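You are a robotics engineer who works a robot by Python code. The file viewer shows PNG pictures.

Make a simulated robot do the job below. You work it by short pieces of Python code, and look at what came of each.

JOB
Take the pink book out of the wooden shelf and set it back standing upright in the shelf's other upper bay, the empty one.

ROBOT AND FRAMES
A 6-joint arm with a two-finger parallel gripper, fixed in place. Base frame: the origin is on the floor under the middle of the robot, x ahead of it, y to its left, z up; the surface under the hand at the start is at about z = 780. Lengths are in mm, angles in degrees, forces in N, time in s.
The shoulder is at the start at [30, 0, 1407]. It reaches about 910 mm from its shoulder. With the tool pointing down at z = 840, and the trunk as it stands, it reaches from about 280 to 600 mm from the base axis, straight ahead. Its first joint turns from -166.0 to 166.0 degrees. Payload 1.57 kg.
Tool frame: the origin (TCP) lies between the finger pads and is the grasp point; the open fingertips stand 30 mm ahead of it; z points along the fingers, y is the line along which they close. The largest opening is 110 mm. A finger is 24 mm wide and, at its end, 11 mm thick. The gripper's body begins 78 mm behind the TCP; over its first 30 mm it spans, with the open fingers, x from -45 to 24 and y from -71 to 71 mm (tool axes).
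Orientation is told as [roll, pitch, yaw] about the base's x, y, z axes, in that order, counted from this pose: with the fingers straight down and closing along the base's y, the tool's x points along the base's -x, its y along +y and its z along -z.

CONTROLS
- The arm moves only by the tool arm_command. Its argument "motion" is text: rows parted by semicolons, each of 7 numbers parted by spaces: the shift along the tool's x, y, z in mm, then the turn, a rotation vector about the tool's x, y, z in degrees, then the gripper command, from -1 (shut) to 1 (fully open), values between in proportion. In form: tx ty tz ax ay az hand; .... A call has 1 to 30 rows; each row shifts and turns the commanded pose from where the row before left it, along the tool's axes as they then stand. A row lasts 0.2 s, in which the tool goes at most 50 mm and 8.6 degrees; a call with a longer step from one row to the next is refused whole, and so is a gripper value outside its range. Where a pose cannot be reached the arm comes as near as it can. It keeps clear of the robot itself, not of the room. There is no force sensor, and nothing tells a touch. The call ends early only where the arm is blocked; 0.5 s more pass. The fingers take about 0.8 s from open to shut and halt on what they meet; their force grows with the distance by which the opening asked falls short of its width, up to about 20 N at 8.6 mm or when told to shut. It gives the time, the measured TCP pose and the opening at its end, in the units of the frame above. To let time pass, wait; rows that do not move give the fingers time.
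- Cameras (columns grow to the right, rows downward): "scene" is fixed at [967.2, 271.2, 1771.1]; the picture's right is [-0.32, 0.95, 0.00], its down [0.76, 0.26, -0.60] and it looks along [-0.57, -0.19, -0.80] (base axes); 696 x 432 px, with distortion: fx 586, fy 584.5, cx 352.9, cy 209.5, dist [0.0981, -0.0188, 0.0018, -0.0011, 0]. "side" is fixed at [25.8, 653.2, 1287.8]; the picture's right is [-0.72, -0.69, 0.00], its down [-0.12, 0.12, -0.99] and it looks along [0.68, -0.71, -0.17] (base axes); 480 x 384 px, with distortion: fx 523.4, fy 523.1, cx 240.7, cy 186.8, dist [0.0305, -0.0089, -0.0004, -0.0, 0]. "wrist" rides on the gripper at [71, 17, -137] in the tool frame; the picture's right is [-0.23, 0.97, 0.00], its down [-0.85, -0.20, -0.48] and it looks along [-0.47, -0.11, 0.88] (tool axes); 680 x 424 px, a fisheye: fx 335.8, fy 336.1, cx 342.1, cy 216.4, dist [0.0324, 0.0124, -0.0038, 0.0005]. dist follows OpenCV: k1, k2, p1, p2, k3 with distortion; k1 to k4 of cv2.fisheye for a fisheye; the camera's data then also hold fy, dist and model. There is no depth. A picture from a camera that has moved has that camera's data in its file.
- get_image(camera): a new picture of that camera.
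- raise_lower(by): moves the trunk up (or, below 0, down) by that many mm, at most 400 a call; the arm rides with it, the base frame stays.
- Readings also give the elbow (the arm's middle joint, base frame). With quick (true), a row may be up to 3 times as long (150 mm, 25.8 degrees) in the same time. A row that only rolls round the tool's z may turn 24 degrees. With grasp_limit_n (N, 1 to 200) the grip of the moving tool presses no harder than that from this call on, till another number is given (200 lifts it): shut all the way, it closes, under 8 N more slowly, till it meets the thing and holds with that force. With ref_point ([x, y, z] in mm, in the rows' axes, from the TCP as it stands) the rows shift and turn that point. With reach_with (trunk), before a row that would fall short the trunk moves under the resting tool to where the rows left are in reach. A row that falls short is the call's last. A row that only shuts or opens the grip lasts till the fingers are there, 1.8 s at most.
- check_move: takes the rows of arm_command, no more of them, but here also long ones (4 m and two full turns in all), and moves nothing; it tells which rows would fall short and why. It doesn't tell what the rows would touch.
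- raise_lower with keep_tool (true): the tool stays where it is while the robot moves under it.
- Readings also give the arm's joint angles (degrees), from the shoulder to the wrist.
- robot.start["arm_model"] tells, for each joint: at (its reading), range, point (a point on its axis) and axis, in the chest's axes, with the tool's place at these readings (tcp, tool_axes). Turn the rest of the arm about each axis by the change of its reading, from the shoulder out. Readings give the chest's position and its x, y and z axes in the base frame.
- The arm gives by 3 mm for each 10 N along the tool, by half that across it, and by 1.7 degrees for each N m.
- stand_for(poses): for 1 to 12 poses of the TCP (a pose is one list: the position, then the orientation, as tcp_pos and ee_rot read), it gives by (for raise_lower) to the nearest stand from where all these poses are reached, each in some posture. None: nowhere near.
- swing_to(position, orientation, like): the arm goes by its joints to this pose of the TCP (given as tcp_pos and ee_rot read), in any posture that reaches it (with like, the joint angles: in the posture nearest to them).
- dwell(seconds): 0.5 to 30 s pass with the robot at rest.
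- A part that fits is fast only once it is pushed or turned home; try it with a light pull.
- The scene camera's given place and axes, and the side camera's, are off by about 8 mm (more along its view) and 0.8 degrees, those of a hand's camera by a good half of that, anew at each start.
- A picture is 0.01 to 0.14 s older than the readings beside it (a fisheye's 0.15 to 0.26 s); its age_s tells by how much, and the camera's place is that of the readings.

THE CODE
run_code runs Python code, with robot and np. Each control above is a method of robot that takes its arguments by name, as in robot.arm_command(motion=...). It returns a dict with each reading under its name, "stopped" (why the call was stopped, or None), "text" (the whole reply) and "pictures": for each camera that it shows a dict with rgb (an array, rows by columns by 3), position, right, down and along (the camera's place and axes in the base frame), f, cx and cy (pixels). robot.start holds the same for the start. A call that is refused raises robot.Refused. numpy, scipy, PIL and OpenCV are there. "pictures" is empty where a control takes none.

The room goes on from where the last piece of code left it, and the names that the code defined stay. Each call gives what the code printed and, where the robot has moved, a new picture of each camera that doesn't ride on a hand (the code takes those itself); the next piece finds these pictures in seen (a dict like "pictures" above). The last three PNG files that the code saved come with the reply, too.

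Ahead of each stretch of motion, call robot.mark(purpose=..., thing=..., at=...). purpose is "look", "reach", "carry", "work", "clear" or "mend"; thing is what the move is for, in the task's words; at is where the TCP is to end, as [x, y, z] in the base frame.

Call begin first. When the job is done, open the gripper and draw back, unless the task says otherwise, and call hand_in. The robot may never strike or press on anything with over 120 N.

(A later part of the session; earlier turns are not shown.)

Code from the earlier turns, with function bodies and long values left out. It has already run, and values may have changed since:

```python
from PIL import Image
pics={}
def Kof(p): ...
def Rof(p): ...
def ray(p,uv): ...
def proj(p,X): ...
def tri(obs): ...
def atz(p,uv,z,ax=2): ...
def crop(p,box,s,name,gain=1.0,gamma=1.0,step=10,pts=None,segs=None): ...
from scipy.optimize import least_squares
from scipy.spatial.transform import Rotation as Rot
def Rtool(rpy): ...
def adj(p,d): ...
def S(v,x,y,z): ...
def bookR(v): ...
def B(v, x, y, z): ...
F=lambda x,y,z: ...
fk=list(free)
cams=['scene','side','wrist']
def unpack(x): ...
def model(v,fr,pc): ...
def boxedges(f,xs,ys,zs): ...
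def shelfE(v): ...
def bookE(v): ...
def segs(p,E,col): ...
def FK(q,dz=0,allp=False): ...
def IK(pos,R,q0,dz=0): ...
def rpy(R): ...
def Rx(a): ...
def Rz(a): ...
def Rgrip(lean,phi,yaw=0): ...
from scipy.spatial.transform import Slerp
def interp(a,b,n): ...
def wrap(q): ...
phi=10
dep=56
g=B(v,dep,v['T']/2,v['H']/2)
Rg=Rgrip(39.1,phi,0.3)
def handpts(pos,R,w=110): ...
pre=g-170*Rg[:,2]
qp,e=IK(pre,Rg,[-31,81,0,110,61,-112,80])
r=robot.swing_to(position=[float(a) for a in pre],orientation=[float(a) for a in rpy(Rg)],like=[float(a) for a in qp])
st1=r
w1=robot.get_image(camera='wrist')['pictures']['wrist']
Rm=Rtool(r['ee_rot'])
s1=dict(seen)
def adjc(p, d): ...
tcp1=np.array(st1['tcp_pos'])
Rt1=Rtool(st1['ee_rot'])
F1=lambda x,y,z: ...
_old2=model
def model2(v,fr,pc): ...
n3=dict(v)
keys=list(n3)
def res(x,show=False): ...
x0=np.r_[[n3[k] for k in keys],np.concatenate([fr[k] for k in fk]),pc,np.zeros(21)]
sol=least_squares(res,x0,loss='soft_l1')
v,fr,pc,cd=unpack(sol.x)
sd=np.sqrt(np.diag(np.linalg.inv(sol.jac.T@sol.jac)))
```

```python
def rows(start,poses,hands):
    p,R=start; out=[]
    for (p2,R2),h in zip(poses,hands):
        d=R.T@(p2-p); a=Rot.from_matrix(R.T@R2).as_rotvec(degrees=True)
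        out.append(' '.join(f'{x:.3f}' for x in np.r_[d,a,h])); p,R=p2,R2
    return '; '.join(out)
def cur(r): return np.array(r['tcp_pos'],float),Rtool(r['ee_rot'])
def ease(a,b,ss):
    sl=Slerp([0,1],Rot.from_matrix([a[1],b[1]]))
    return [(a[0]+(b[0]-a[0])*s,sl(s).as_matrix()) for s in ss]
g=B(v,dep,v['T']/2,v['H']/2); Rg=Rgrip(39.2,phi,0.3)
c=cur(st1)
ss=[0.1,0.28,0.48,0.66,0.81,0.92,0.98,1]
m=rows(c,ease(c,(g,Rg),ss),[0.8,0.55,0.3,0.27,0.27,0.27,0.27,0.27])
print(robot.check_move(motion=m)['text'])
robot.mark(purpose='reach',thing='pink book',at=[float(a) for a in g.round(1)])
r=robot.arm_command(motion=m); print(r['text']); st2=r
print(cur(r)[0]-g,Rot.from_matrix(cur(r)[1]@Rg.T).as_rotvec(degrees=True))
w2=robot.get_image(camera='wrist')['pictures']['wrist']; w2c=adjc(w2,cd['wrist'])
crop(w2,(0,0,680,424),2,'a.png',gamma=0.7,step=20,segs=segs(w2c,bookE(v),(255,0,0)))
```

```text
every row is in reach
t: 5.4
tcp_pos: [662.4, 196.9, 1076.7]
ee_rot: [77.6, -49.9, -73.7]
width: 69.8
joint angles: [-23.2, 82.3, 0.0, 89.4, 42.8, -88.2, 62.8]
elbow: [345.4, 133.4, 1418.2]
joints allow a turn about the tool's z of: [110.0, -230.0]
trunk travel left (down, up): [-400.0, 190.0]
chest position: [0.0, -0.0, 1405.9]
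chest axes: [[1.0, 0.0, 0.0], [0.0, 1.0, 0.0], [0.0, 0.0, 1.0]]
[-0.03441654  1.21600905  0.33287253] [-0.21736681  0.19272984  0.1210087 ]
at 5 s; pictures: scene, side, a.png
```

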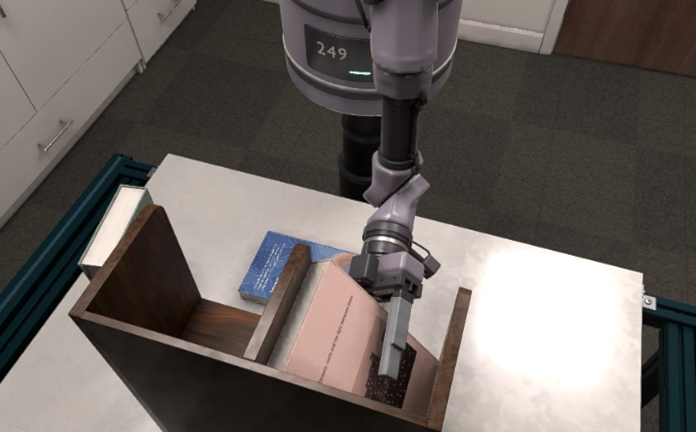

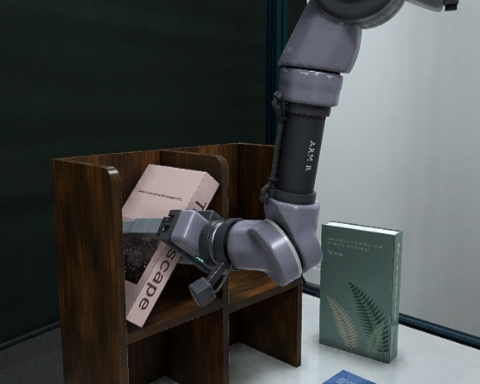

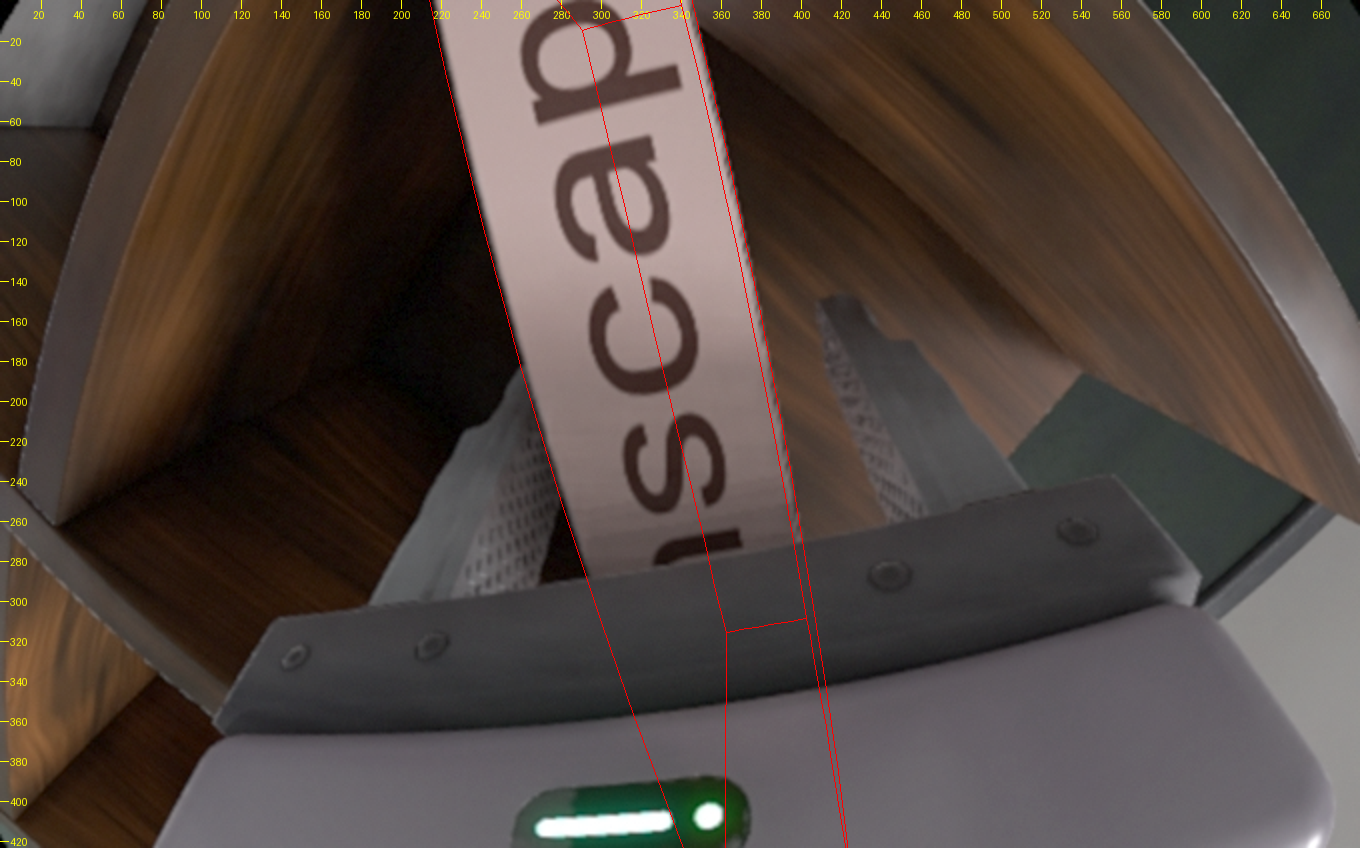

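```python
r=robot.arm_command(motion='0 0 0 0 0 0 -1'); print(r['text']); st3=r
print(cur(r)[0]-g,Rot.from_matrix(cur(r)[1]@Rg.T).as_rotvec(degrees=True))
w3=robot.get_image(camera='wrist')['pictures']['wrist']; w3c=adjc(w3,cd['wrist'])
crop(w3,(0,0,680,424),2,'a.png',gamma=0.7,step=20,segs=segs(w3c,bookE(v),(255,0,0)))
```

```text
t: 6.3
tcp_pos: [662.6, 196.8, 1076.3]
ee_rot: [77.4, -49.8, -73.7]
width: 34.0
joint angles: [-23.3, 82.1, 0.0, 89.5, 42.9, -87.9, 62.7]
elbow: [347.9, 132.1, 1417.4]
joints allow a turn about the tool's z of: [110.0, -230.0]
trunk travel left (down, up): [-400.0, 190.0]
chest position: [-0.1, 0.2, 1405.9]
chest axes: [[1.0, 0.0, 0.0001], [0.0, 1.0, -0.0002], [-0.0001, 0.0002, 1.0]]
[ 0.16558346  1.11600905 -0.06712747] [-0.15716306  0.34479744 -0.03147431]
at 6 s; pictures: scene, side, a.png
```

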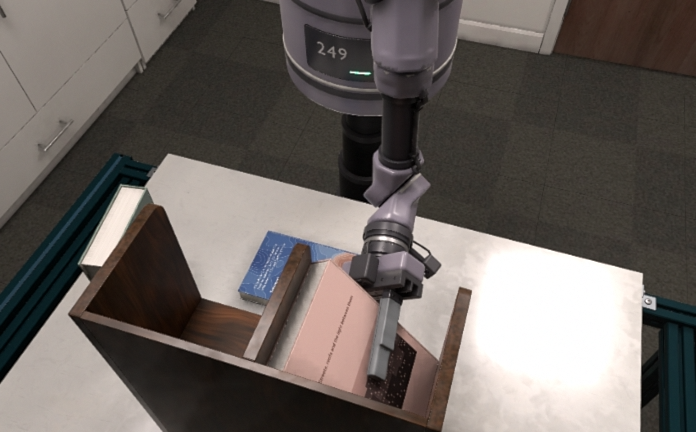

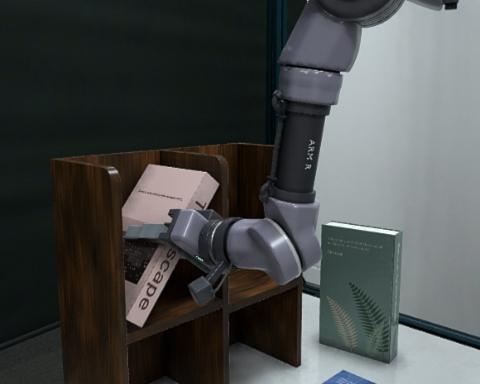

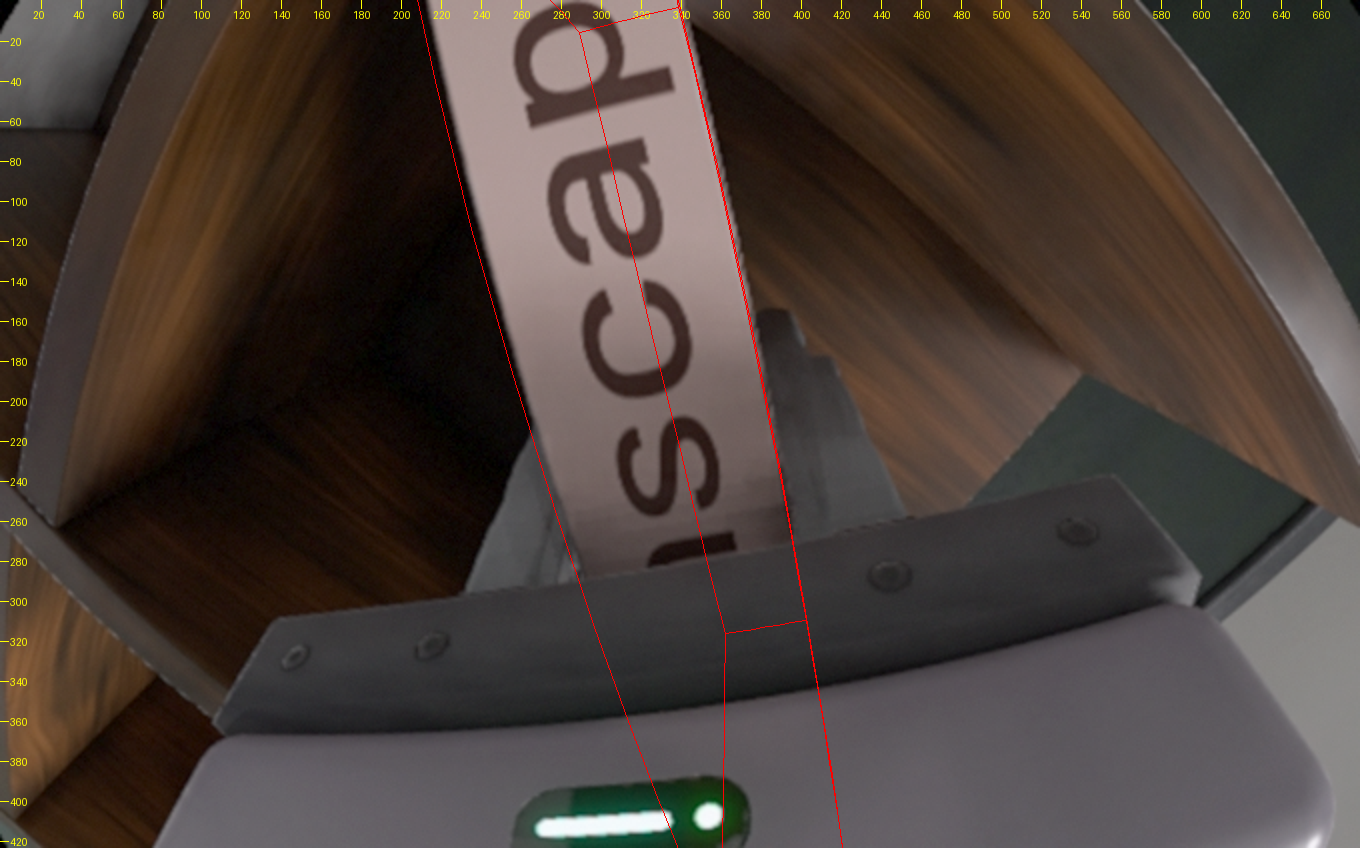

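```python
gp,gR=cur(st3)
# book in tool frame
Bo=gR.T@(B(v,0,0,0)-gp); BR=gR.T@bookR(v)
Bo[1]=-v['T']/2
def bookAt(p,R): return lambda x,y,z:p+R@(Bo+BR@np.array([x,y,z]))
def corners(p,R):
    f=bookAt(p,R); return np.array([f(x,y,z) for x in(0,v['Wb']) for y in(0,v['T']) for z in(0,v['H'])])
def pose(x,y,z,lean): return (np.array([x,y,z],float),Rgrip(lean,phi,0.3))
path1=[pose(662.5,196.3,1081,38),pose(659,196,1090,35),pose(650,195.5,1100,30),pose(636,195,1107,24)]
path2=[pose(612,195,1110,17),pose(577,195,1110,10),pose(540,194,1110,4),pose(509,188,1109,0),pose(494,166,1108,0),pose(491,128,1105,0),pose(491,86,1101,0),pose(492,46,1098,0),pose(497,18,1096,0),pose(512,5,1095,0),pose(535,3.3,1095,0)]
for p_,R_ in path1+path2:
    C=corners(p_,R_); print(p_,C.min(0).round(0),C.max(0).round(0))
m=rows((gp,gR),path1+path2,[-1]*15); print(robot.check_move(motion=m)['text'])
```

```text
[ 662.5  196.3 1081. ] [606. 108. 976.] [ 751.  285. 1187.]
[ 659.  196. 1090.] [602. 112. 982.] [ 747.  280. 1199.]
[ 650.   195.5 1100. ] [593. 119. 988.] [ 738.  272. 1214.]
[ 636.  195. 1107.] [579. 129. 991.] [ 724.  261. 1225.]
[ 612.  195. 1110.] [556. 142. 991.] [ 700.  248. 1231.]
[ 577.  195. 1110.] [521. 156. 989.] [ 665.  234. 1232.]
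[ 540.  194. 1110.] [484. 167. 990.] [ 628.  221. 1232.]
[ 509.  188. 1109.] [452. 170. 990.] [ 597.  207. 1230.]
[ 494.  166. 1108.] [437. 148. 989.] [ 582.  185. 1229.]
[ 491.  128. 1105.] [434. 110. 986.] [ 579.  147. 1226.]
[ 491.   86. 1101.] [434.  68. 982.] [ 579.  105. 1222.]
[ 492.   46. 1098.] [435.  28. 979.] [ 580.   65. 1219.]
[ 497.   18. 1096.] [440.  -0. 977.] [ 585.   37. 1217.]
[ 512.    5. 1095.] [455. -13. 976.] [ 600.   24. 1216.]
[ 535.     3.3 1095. ] [478. -15. 976.] [ 623.   22. 1216.]
every row is in reach
at 6 s; pictures: scene, side
```

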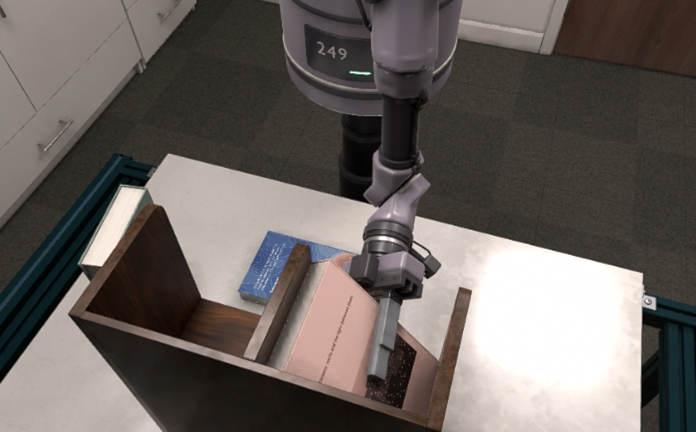

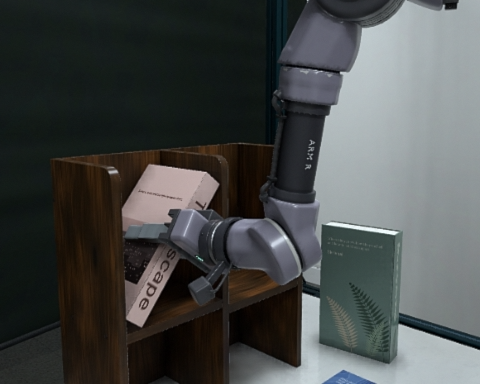

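```python
robot.mark(purpose='carry',thing='pink book',at=[662.0,3.3,1078.0])
r=robot.arm_command(motion=rows((gp,gR),path1,[-1]*4)); print(r['text']); st4=r
print(cur(r)[0]-path1[-1][0],Rot.from_matrix(cur(r)[1]@path1[-1][1].T).as_rotvec(degrees=True))
def heldE(r): return boxedges(bookAt(*cur(r)),(0,v['Wb']),(0,v['T']),(0,v['H']))
def look(r):
    out={}
    for c in cams: out[c]=adjc(robot.get_image(camera=c)['pictures'][c],cd[c])
    E=heldE(r)
    crop(out['wrist'],(0,0,680,424),2,'a.png',gamma=0.7,step=20,segs=segs(out['wrist'],E,(255,0,0)))
    crop(out['side'],(60,100,380,350),4,'b.png',gamma=0.7,segs=segs(out['side'],E,(255,0,0)))
    crop(out['scene'],(120,130,480,432),3,'c.png',gamma=0.7,step=20,segs=segs(out['scene'],E,(255,0,0)))
    return out
o4=look(r)
```

```text
t: 7.5
tcp_pos: [635.7, 193.6, 1106.7]
ee_rot: [69.0, -64.2, -66.2]
width: 34.0
joint angles: [-25.5, 75.6, 0.0, 99.4, 48.3, -91.2, 49.4]
elbow: [338.9, 146.2, 1456.5]
joints allow a turn about the tool's z of: [120.0, -220.0]
trunk travel left (down, up): [-400.0, 190.0]
chest position: [0.2, 0.3, 1405.9]
chest axes: [[1.0, 0.0, -0.0001], [0.0, 1.0, -0.0002], [0.0001, 0.0002, 1.0]]
[-0.3 -1.4 -0.3] [-0.02454559 -0.15693452  0.33858683]
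at 8 s; pictures: scene, side, a.png, b.png, c.png
```

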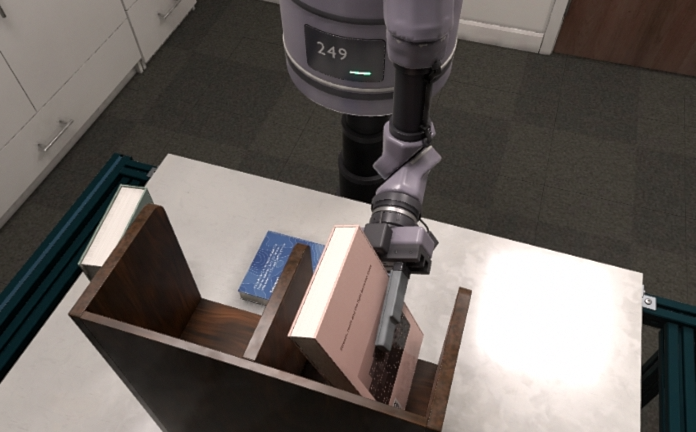

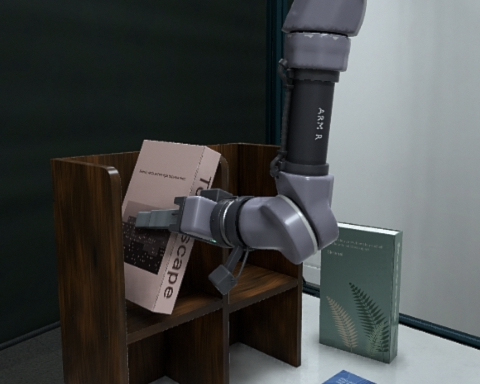

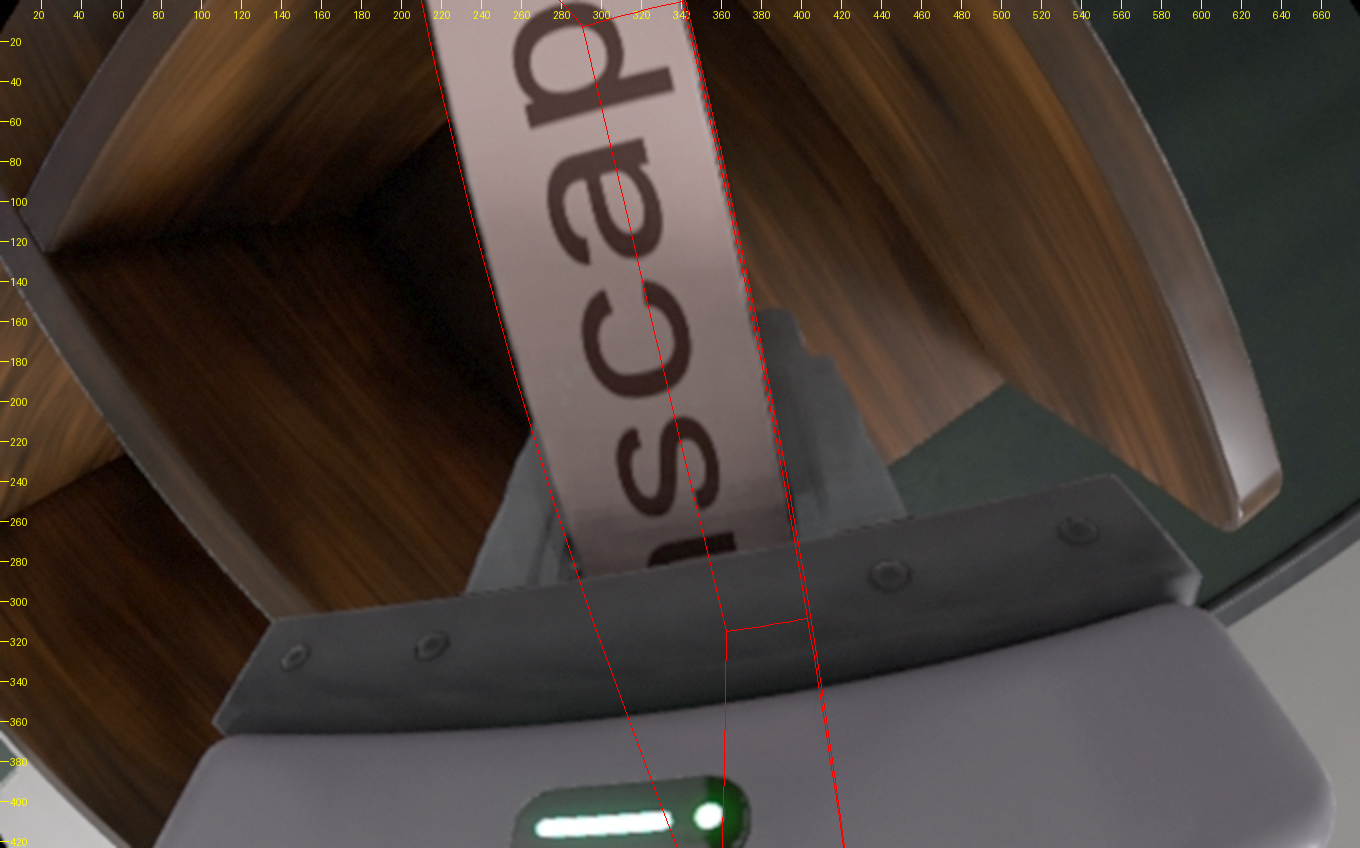

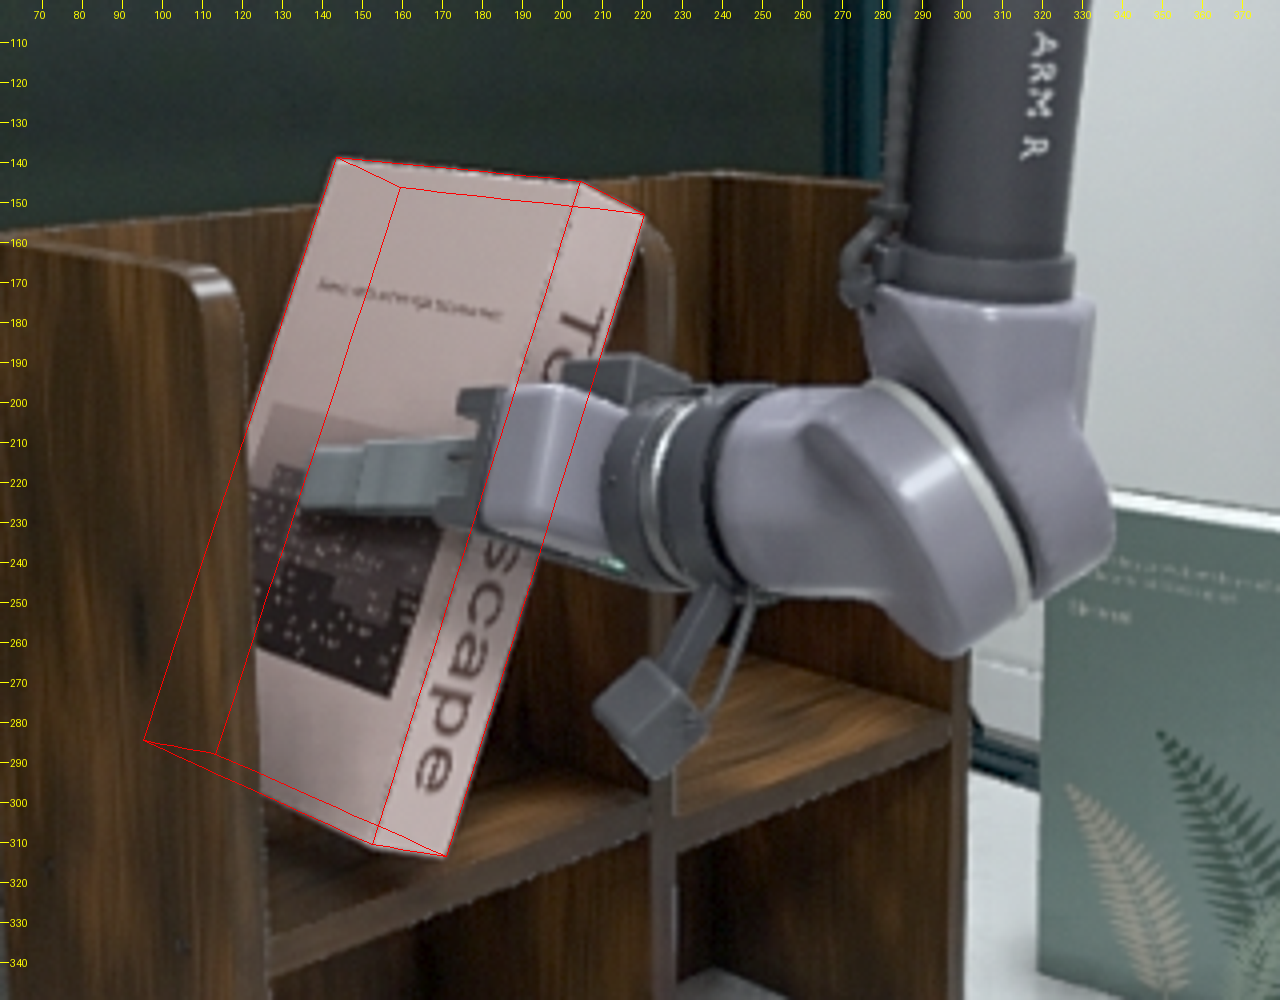

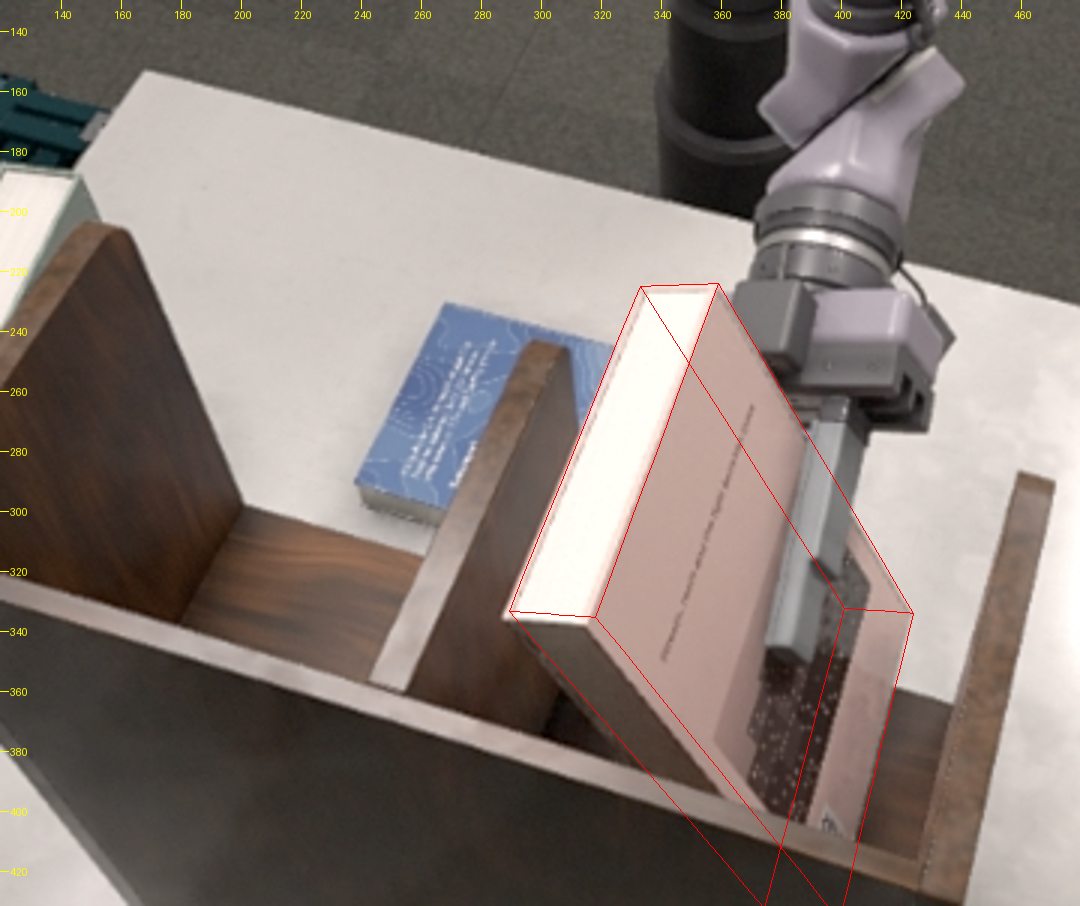

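```python
v['Wb']=146.5
path2=[pose(618,194,1110,18.5),pose(585,194,1110,11.5),pose(546,194,1110,5),pose(512,188,1109,1),pose(494,166,1108,0),pose(489,128,1105,0),pose(489,86,1101,0),pose(490,46,1098,0),pose(496,18,1096,0),pose(513,5,1095,0),pose(543,3.3,1095,0),pose(580,3.3,1094,0),pose(614,3.3,1093,0),pose(639,3.3,1091.5,0),pose(653,3.3,1090,0),pose(658,3.3,1088.5,0)]
m=rows(cur(st4),path2,[-1]*len(path2)); t=robot.check_move(motion=m)['text']; print(t)
assert 'every row is in reach' in t
robot.mark(purpose='carry',thing='pink book',at=[661.0,3.3,1078.0])
r=robot.arm_command(motion=m); print(r['text']); st5=r
print(cur(r)[0]-path2[-1][0],Rot.from_matrix(cur(r)[1]@path2[-1][1].T).as_rotvec(degrees=True))
o5=look(r); print(corners(*cur(r)).round(1))
```

```text
every row is in reach
t: 11.2
tcp_pos: [657.6, 4.8, 1088.3]
ee_rot: [-1.5, -80.2, 1.9]
width: 34.0
joint angles: [-0.4, 77.7, 0.0, 100.8, 28.3, -94.2, 28.0]
elbow: [373.2, 3.2, 1444.4]
joints allow a turn about the tool's z of: [140.0, -200.0]
trunk travel left (down, up): [-400.0, 190.0]
chest position: [0.2, -0.1, 1405.9]
chest axes: [[1.0, 0.0, -0.0002], [0.0, 1.0, 0.0001], [0.0002, -0.0001, 1.0]]
[-0.4  1.5 -0.2] [-0.25399999 -0.20489698  0.12233093]
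[[ 602.3  -13.5  968.9]
 [ 601.1  -13.1 1208.8]
 [ 601.7   21.2  968.8]
 [ 600.6   21.6 1208.7]
 [ 748.7  -11.2  969.5]
 [ 747.6  -10.8 1209.5]
 [ 748.2   23.5  969.5]
 [ 747.1   23.9 1209.4]]
at 11 s; pictures: scene, side, a.png, b.png, c.png
```

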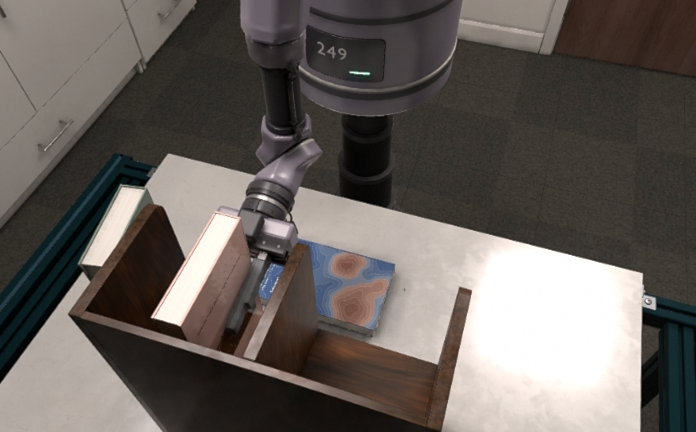

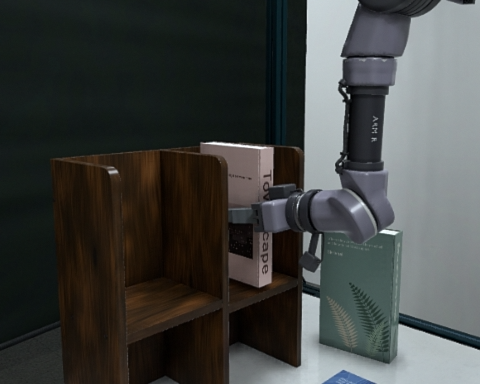

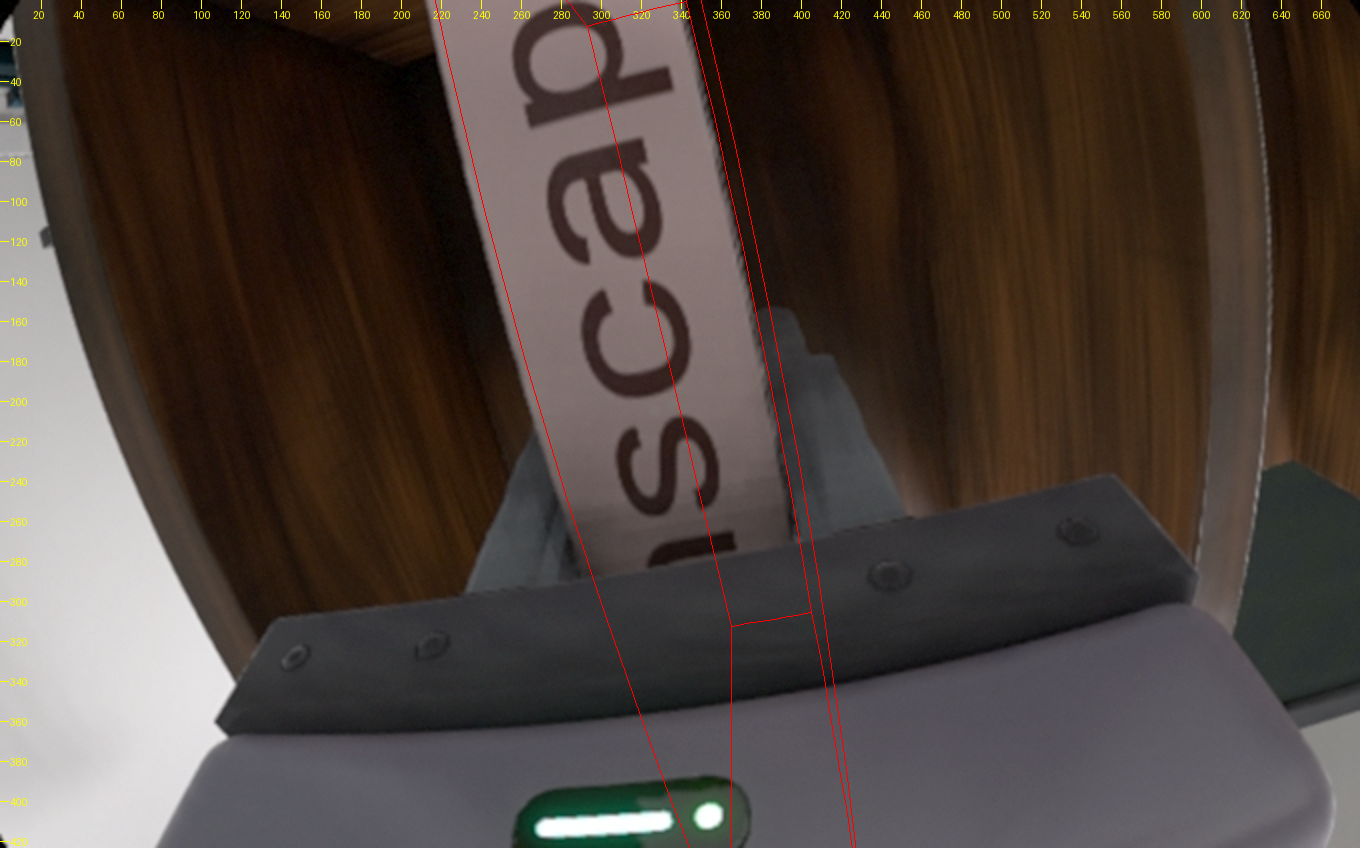

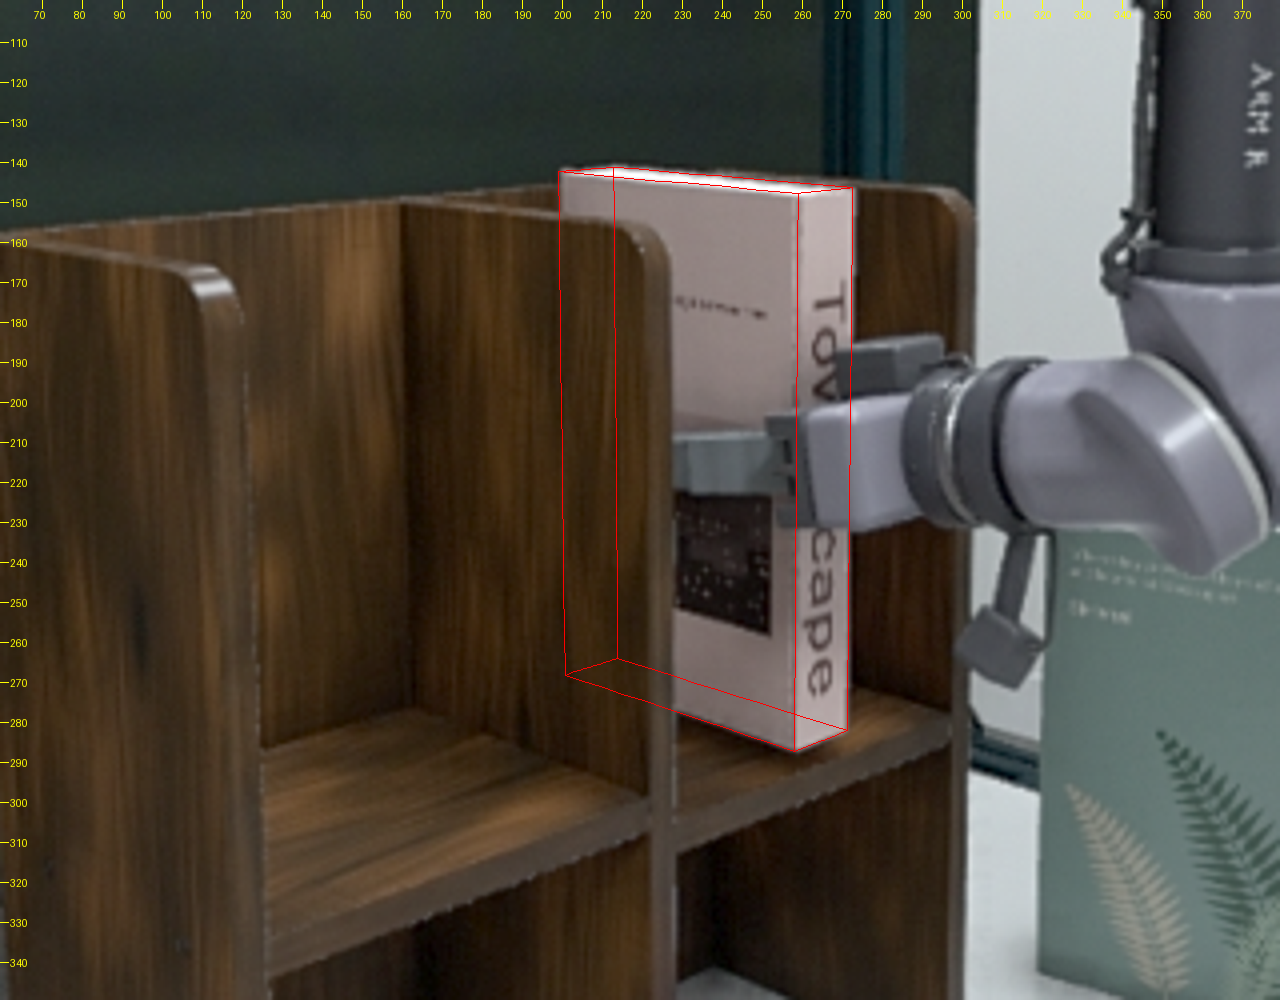

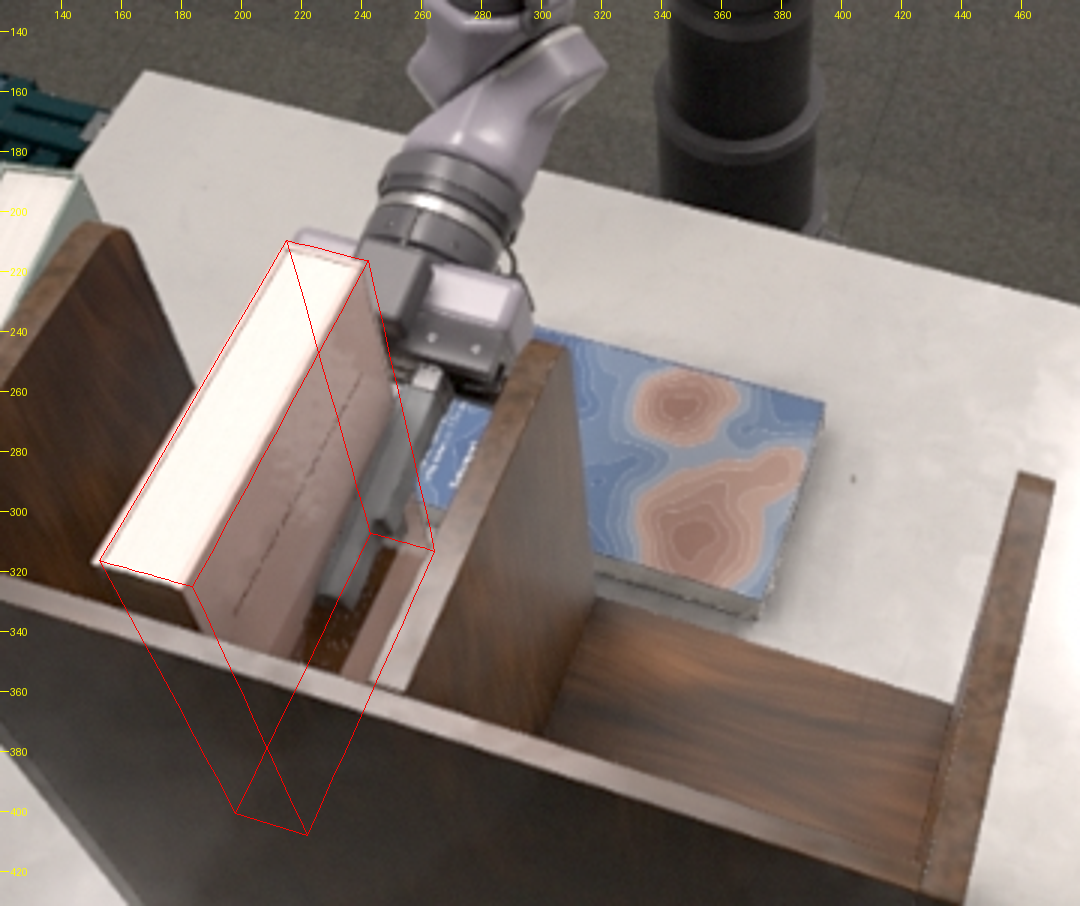

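```python
c=cur(st5)
Rl=Rot.from_rotvec(np.radians([0.1,0.2,0])).as_matrix()@c[1]
path3=[(c[0]+[2.5,0,-4.5],Rl),(c[0]+[3.5,0,-8.5],Rl),(c[0]+[3.5,0,-10.5],Rl),(c[0]+[3.5,0,-11.7],Rl)]
robot.mark(purpose='carry',thing='pink book',at=[float(a) for a in path3[-1][0].round(1)])
r=robot.arm_command(motion=rows(c,path3,[-1]*4)); print(r['text']); st6=r
print(cur(r)[0]-path3[-1][0],Rot.from_matrix(cur(r)[1]@path3[-1][1].T).as_rotvec(degrees=True))
o6=look(r); print(corners(*cur(r)).round(1))
crop(o6['side'],(215,255,310,320),12,'c.png',gamma=0.55)
```

```text
t: 12.4
tcp_pos: [662.2, 4.7, 1077.9]
ee_rot: [0.5, -79.8, -0.4]
width: 34.0
joint angles: [-0.4, 79.0, 0.0, 98.7, 27.8, -92.6, 27.7]
elbow: [371.6, 1.2, 1437.9]
joints allow a turn about the tool's z of: [140.0, -200.0]
trunk travel left (down, up): [-400.0, 190.0]
chest position: [0.0, 0.1, 1405.9]
chest axes: [[1.0, 0.0, 0.0], [0.0, 1.0, 0.0], [0.0, 0.0, 1.0]]
[ 1.1 -0.1  1.3] [ 0.24143889  0.2047409  -0.33060671]
[[ 605.9  -12.6  958.8]
 [ 606.5  -13.6 1198.7]
 [ 605.6   22.2  958.9]
 [ 606.2   21.1 1198.8]
 [ 752.4  -11.1  958.4]
 [ 753.   -12.1 1198.3]
 [ 752.1   23.6  958.6]
 [ 752.6   22.6 1198.5]]
at 12 s; pictures: scene, side, a.png, b.png, c.png
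```

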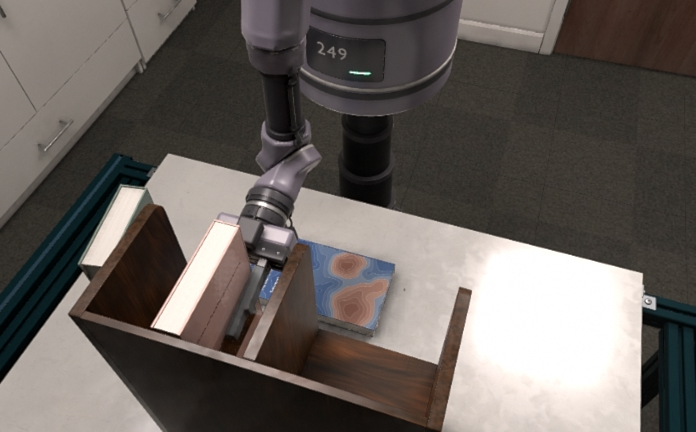

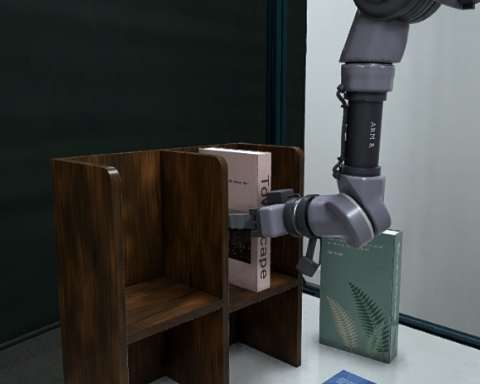

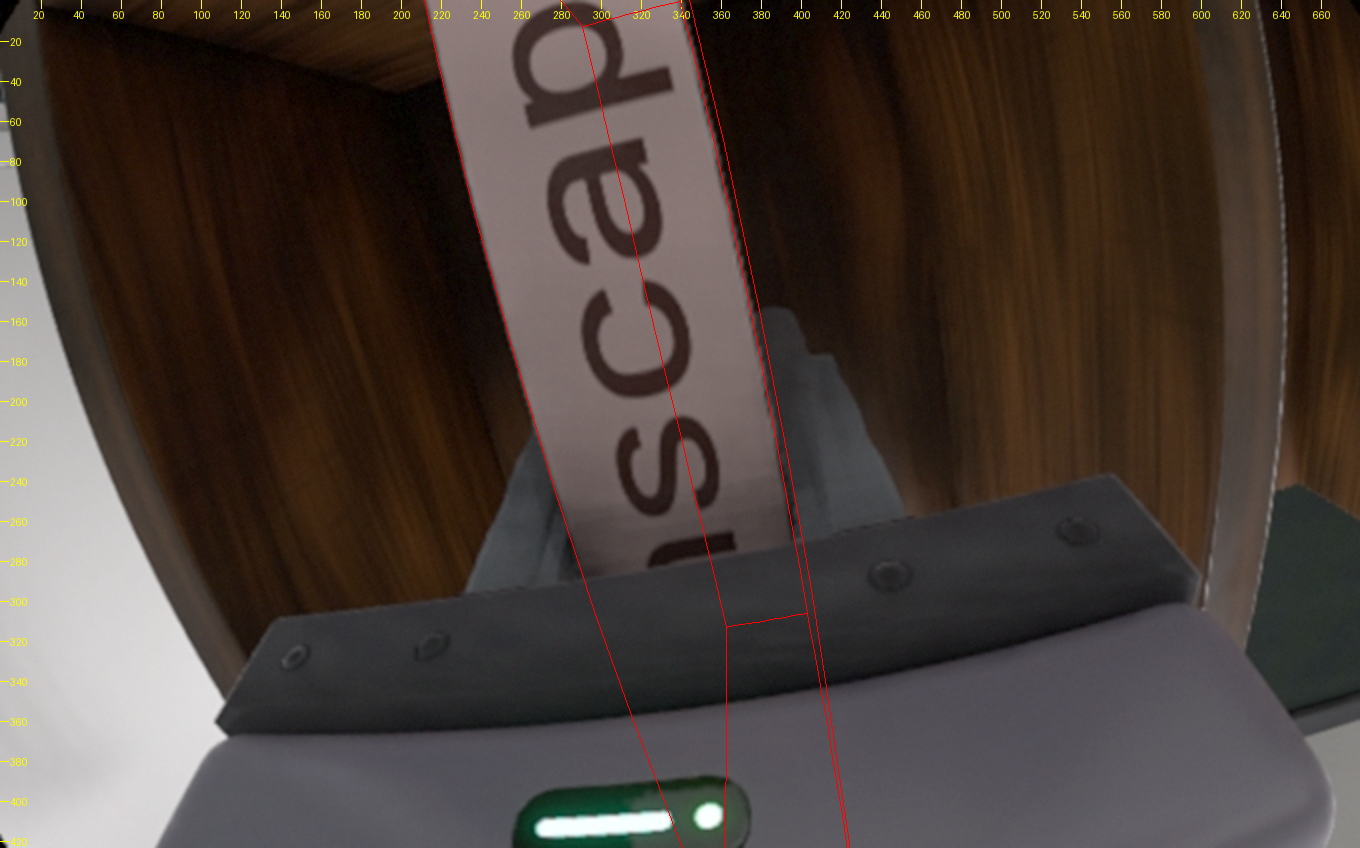

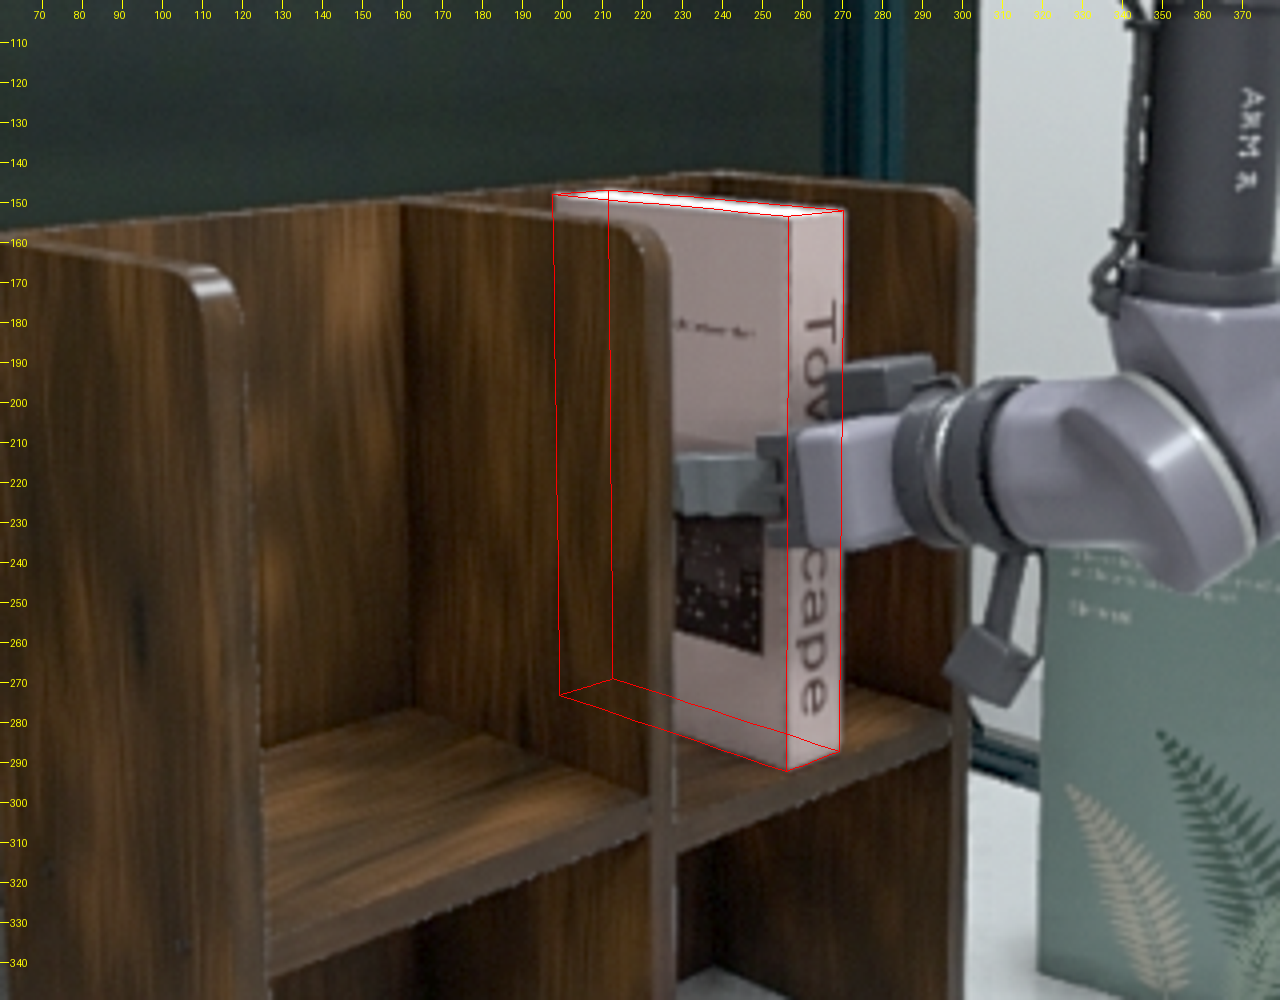

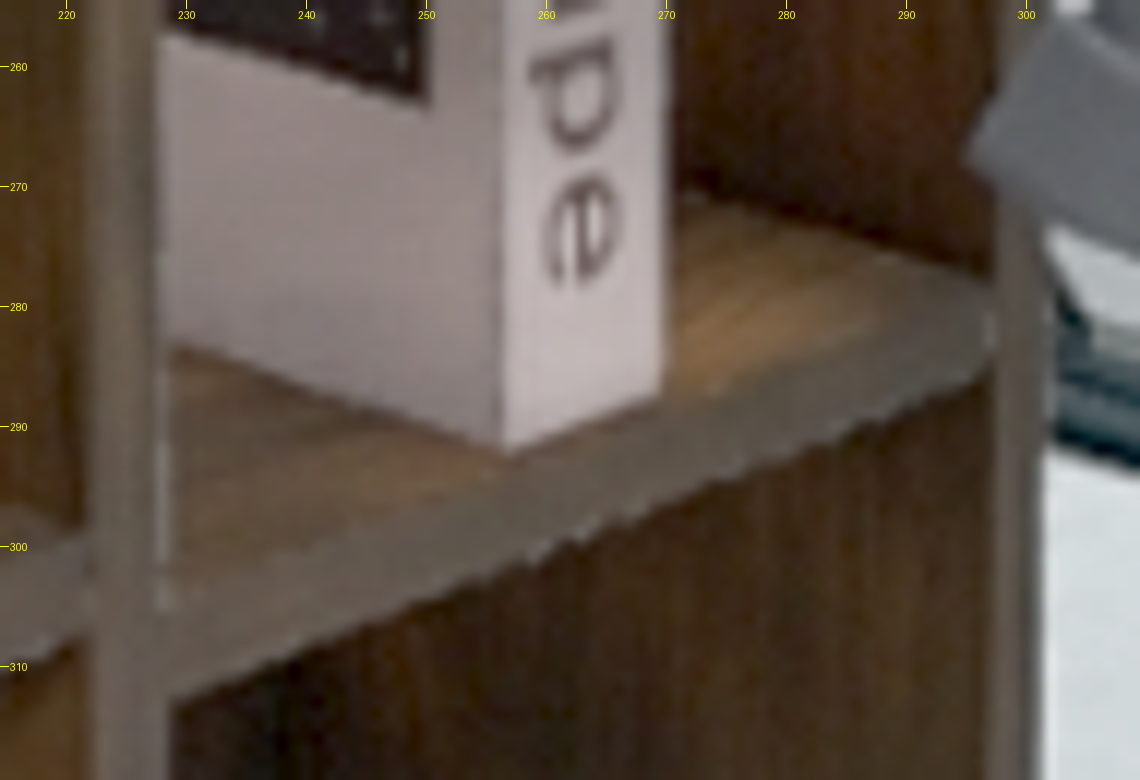

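```python
c=cur(st6); end=c[0]-160*c[1][:,2]
m='0 0 0 0 0 0 0.3; '+'; '.join(f'0 0 {-d} 0 0 0 {h}' for d,h in [(10,.4),(25,.5),(35,.7),(38,1),(30,1),(16,1),(6,1)])
t=robot.check_move(motion=m)['text']; print(t); assert 'every row is in reach' in t
robot.mark(purpose='clear',thing='pink book',at=[float(a) for a in end.round(1)])
r=robot.arm_command(motion=m); print(r['text']); st7=r
out={c_:adjc(robot.get_image(camera=c_)['pictures'][c_],cd[c_]) for c_ in cams}
E=heldE(st6)
crop(out['wrist'],(0,0,680,424),2,'a.png',gamma=0.7,step=20,segs=segs(out['wrist'],E,(255,0,0)))
crop(out['side'],(40,100,420,384),3,'b.png',gamma=0.7,step=20,segs=segs(out['side'],E,(255,0,0))+segs(out['side'],shelfE(v),(0,255,255)))
d=np.abs(out['scene']['rgb'].astype(int)-pics['scene']['rgb'].astype(int)).astype(np.uint8)
Image.fromarray(np.clip(d.astype(int)*2,0,255).astype(np.uint8)).resize((1392,864)).save('c.png')
```

```text
every row is in reach
t: 14.8
tcp_pos: [503.5, 4.6, 1104.5]
ee_rot: [0.4, -79.8, 0.0]
width: 110.0
joint angles: [-0.8, 77.2, 0.0, 129.3, 50.8, -135.1, 50.7]
elbow: [374.0, 4.5, 1446.3]
joints allow a turn about the tool's z of: [120.0, -220.0]
trunk travel left (down, up): [-400.0, 190.0]
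chest position: [0.0, -0.1, 1405.9]
chest axes: [[1.0, 0.0, 0.0], [0.0, 1.0, 0.0001], [0.0, -0.0001, 1.0]]
at 15 s; pictures: scene, side, a.png, b.png, c.png
```

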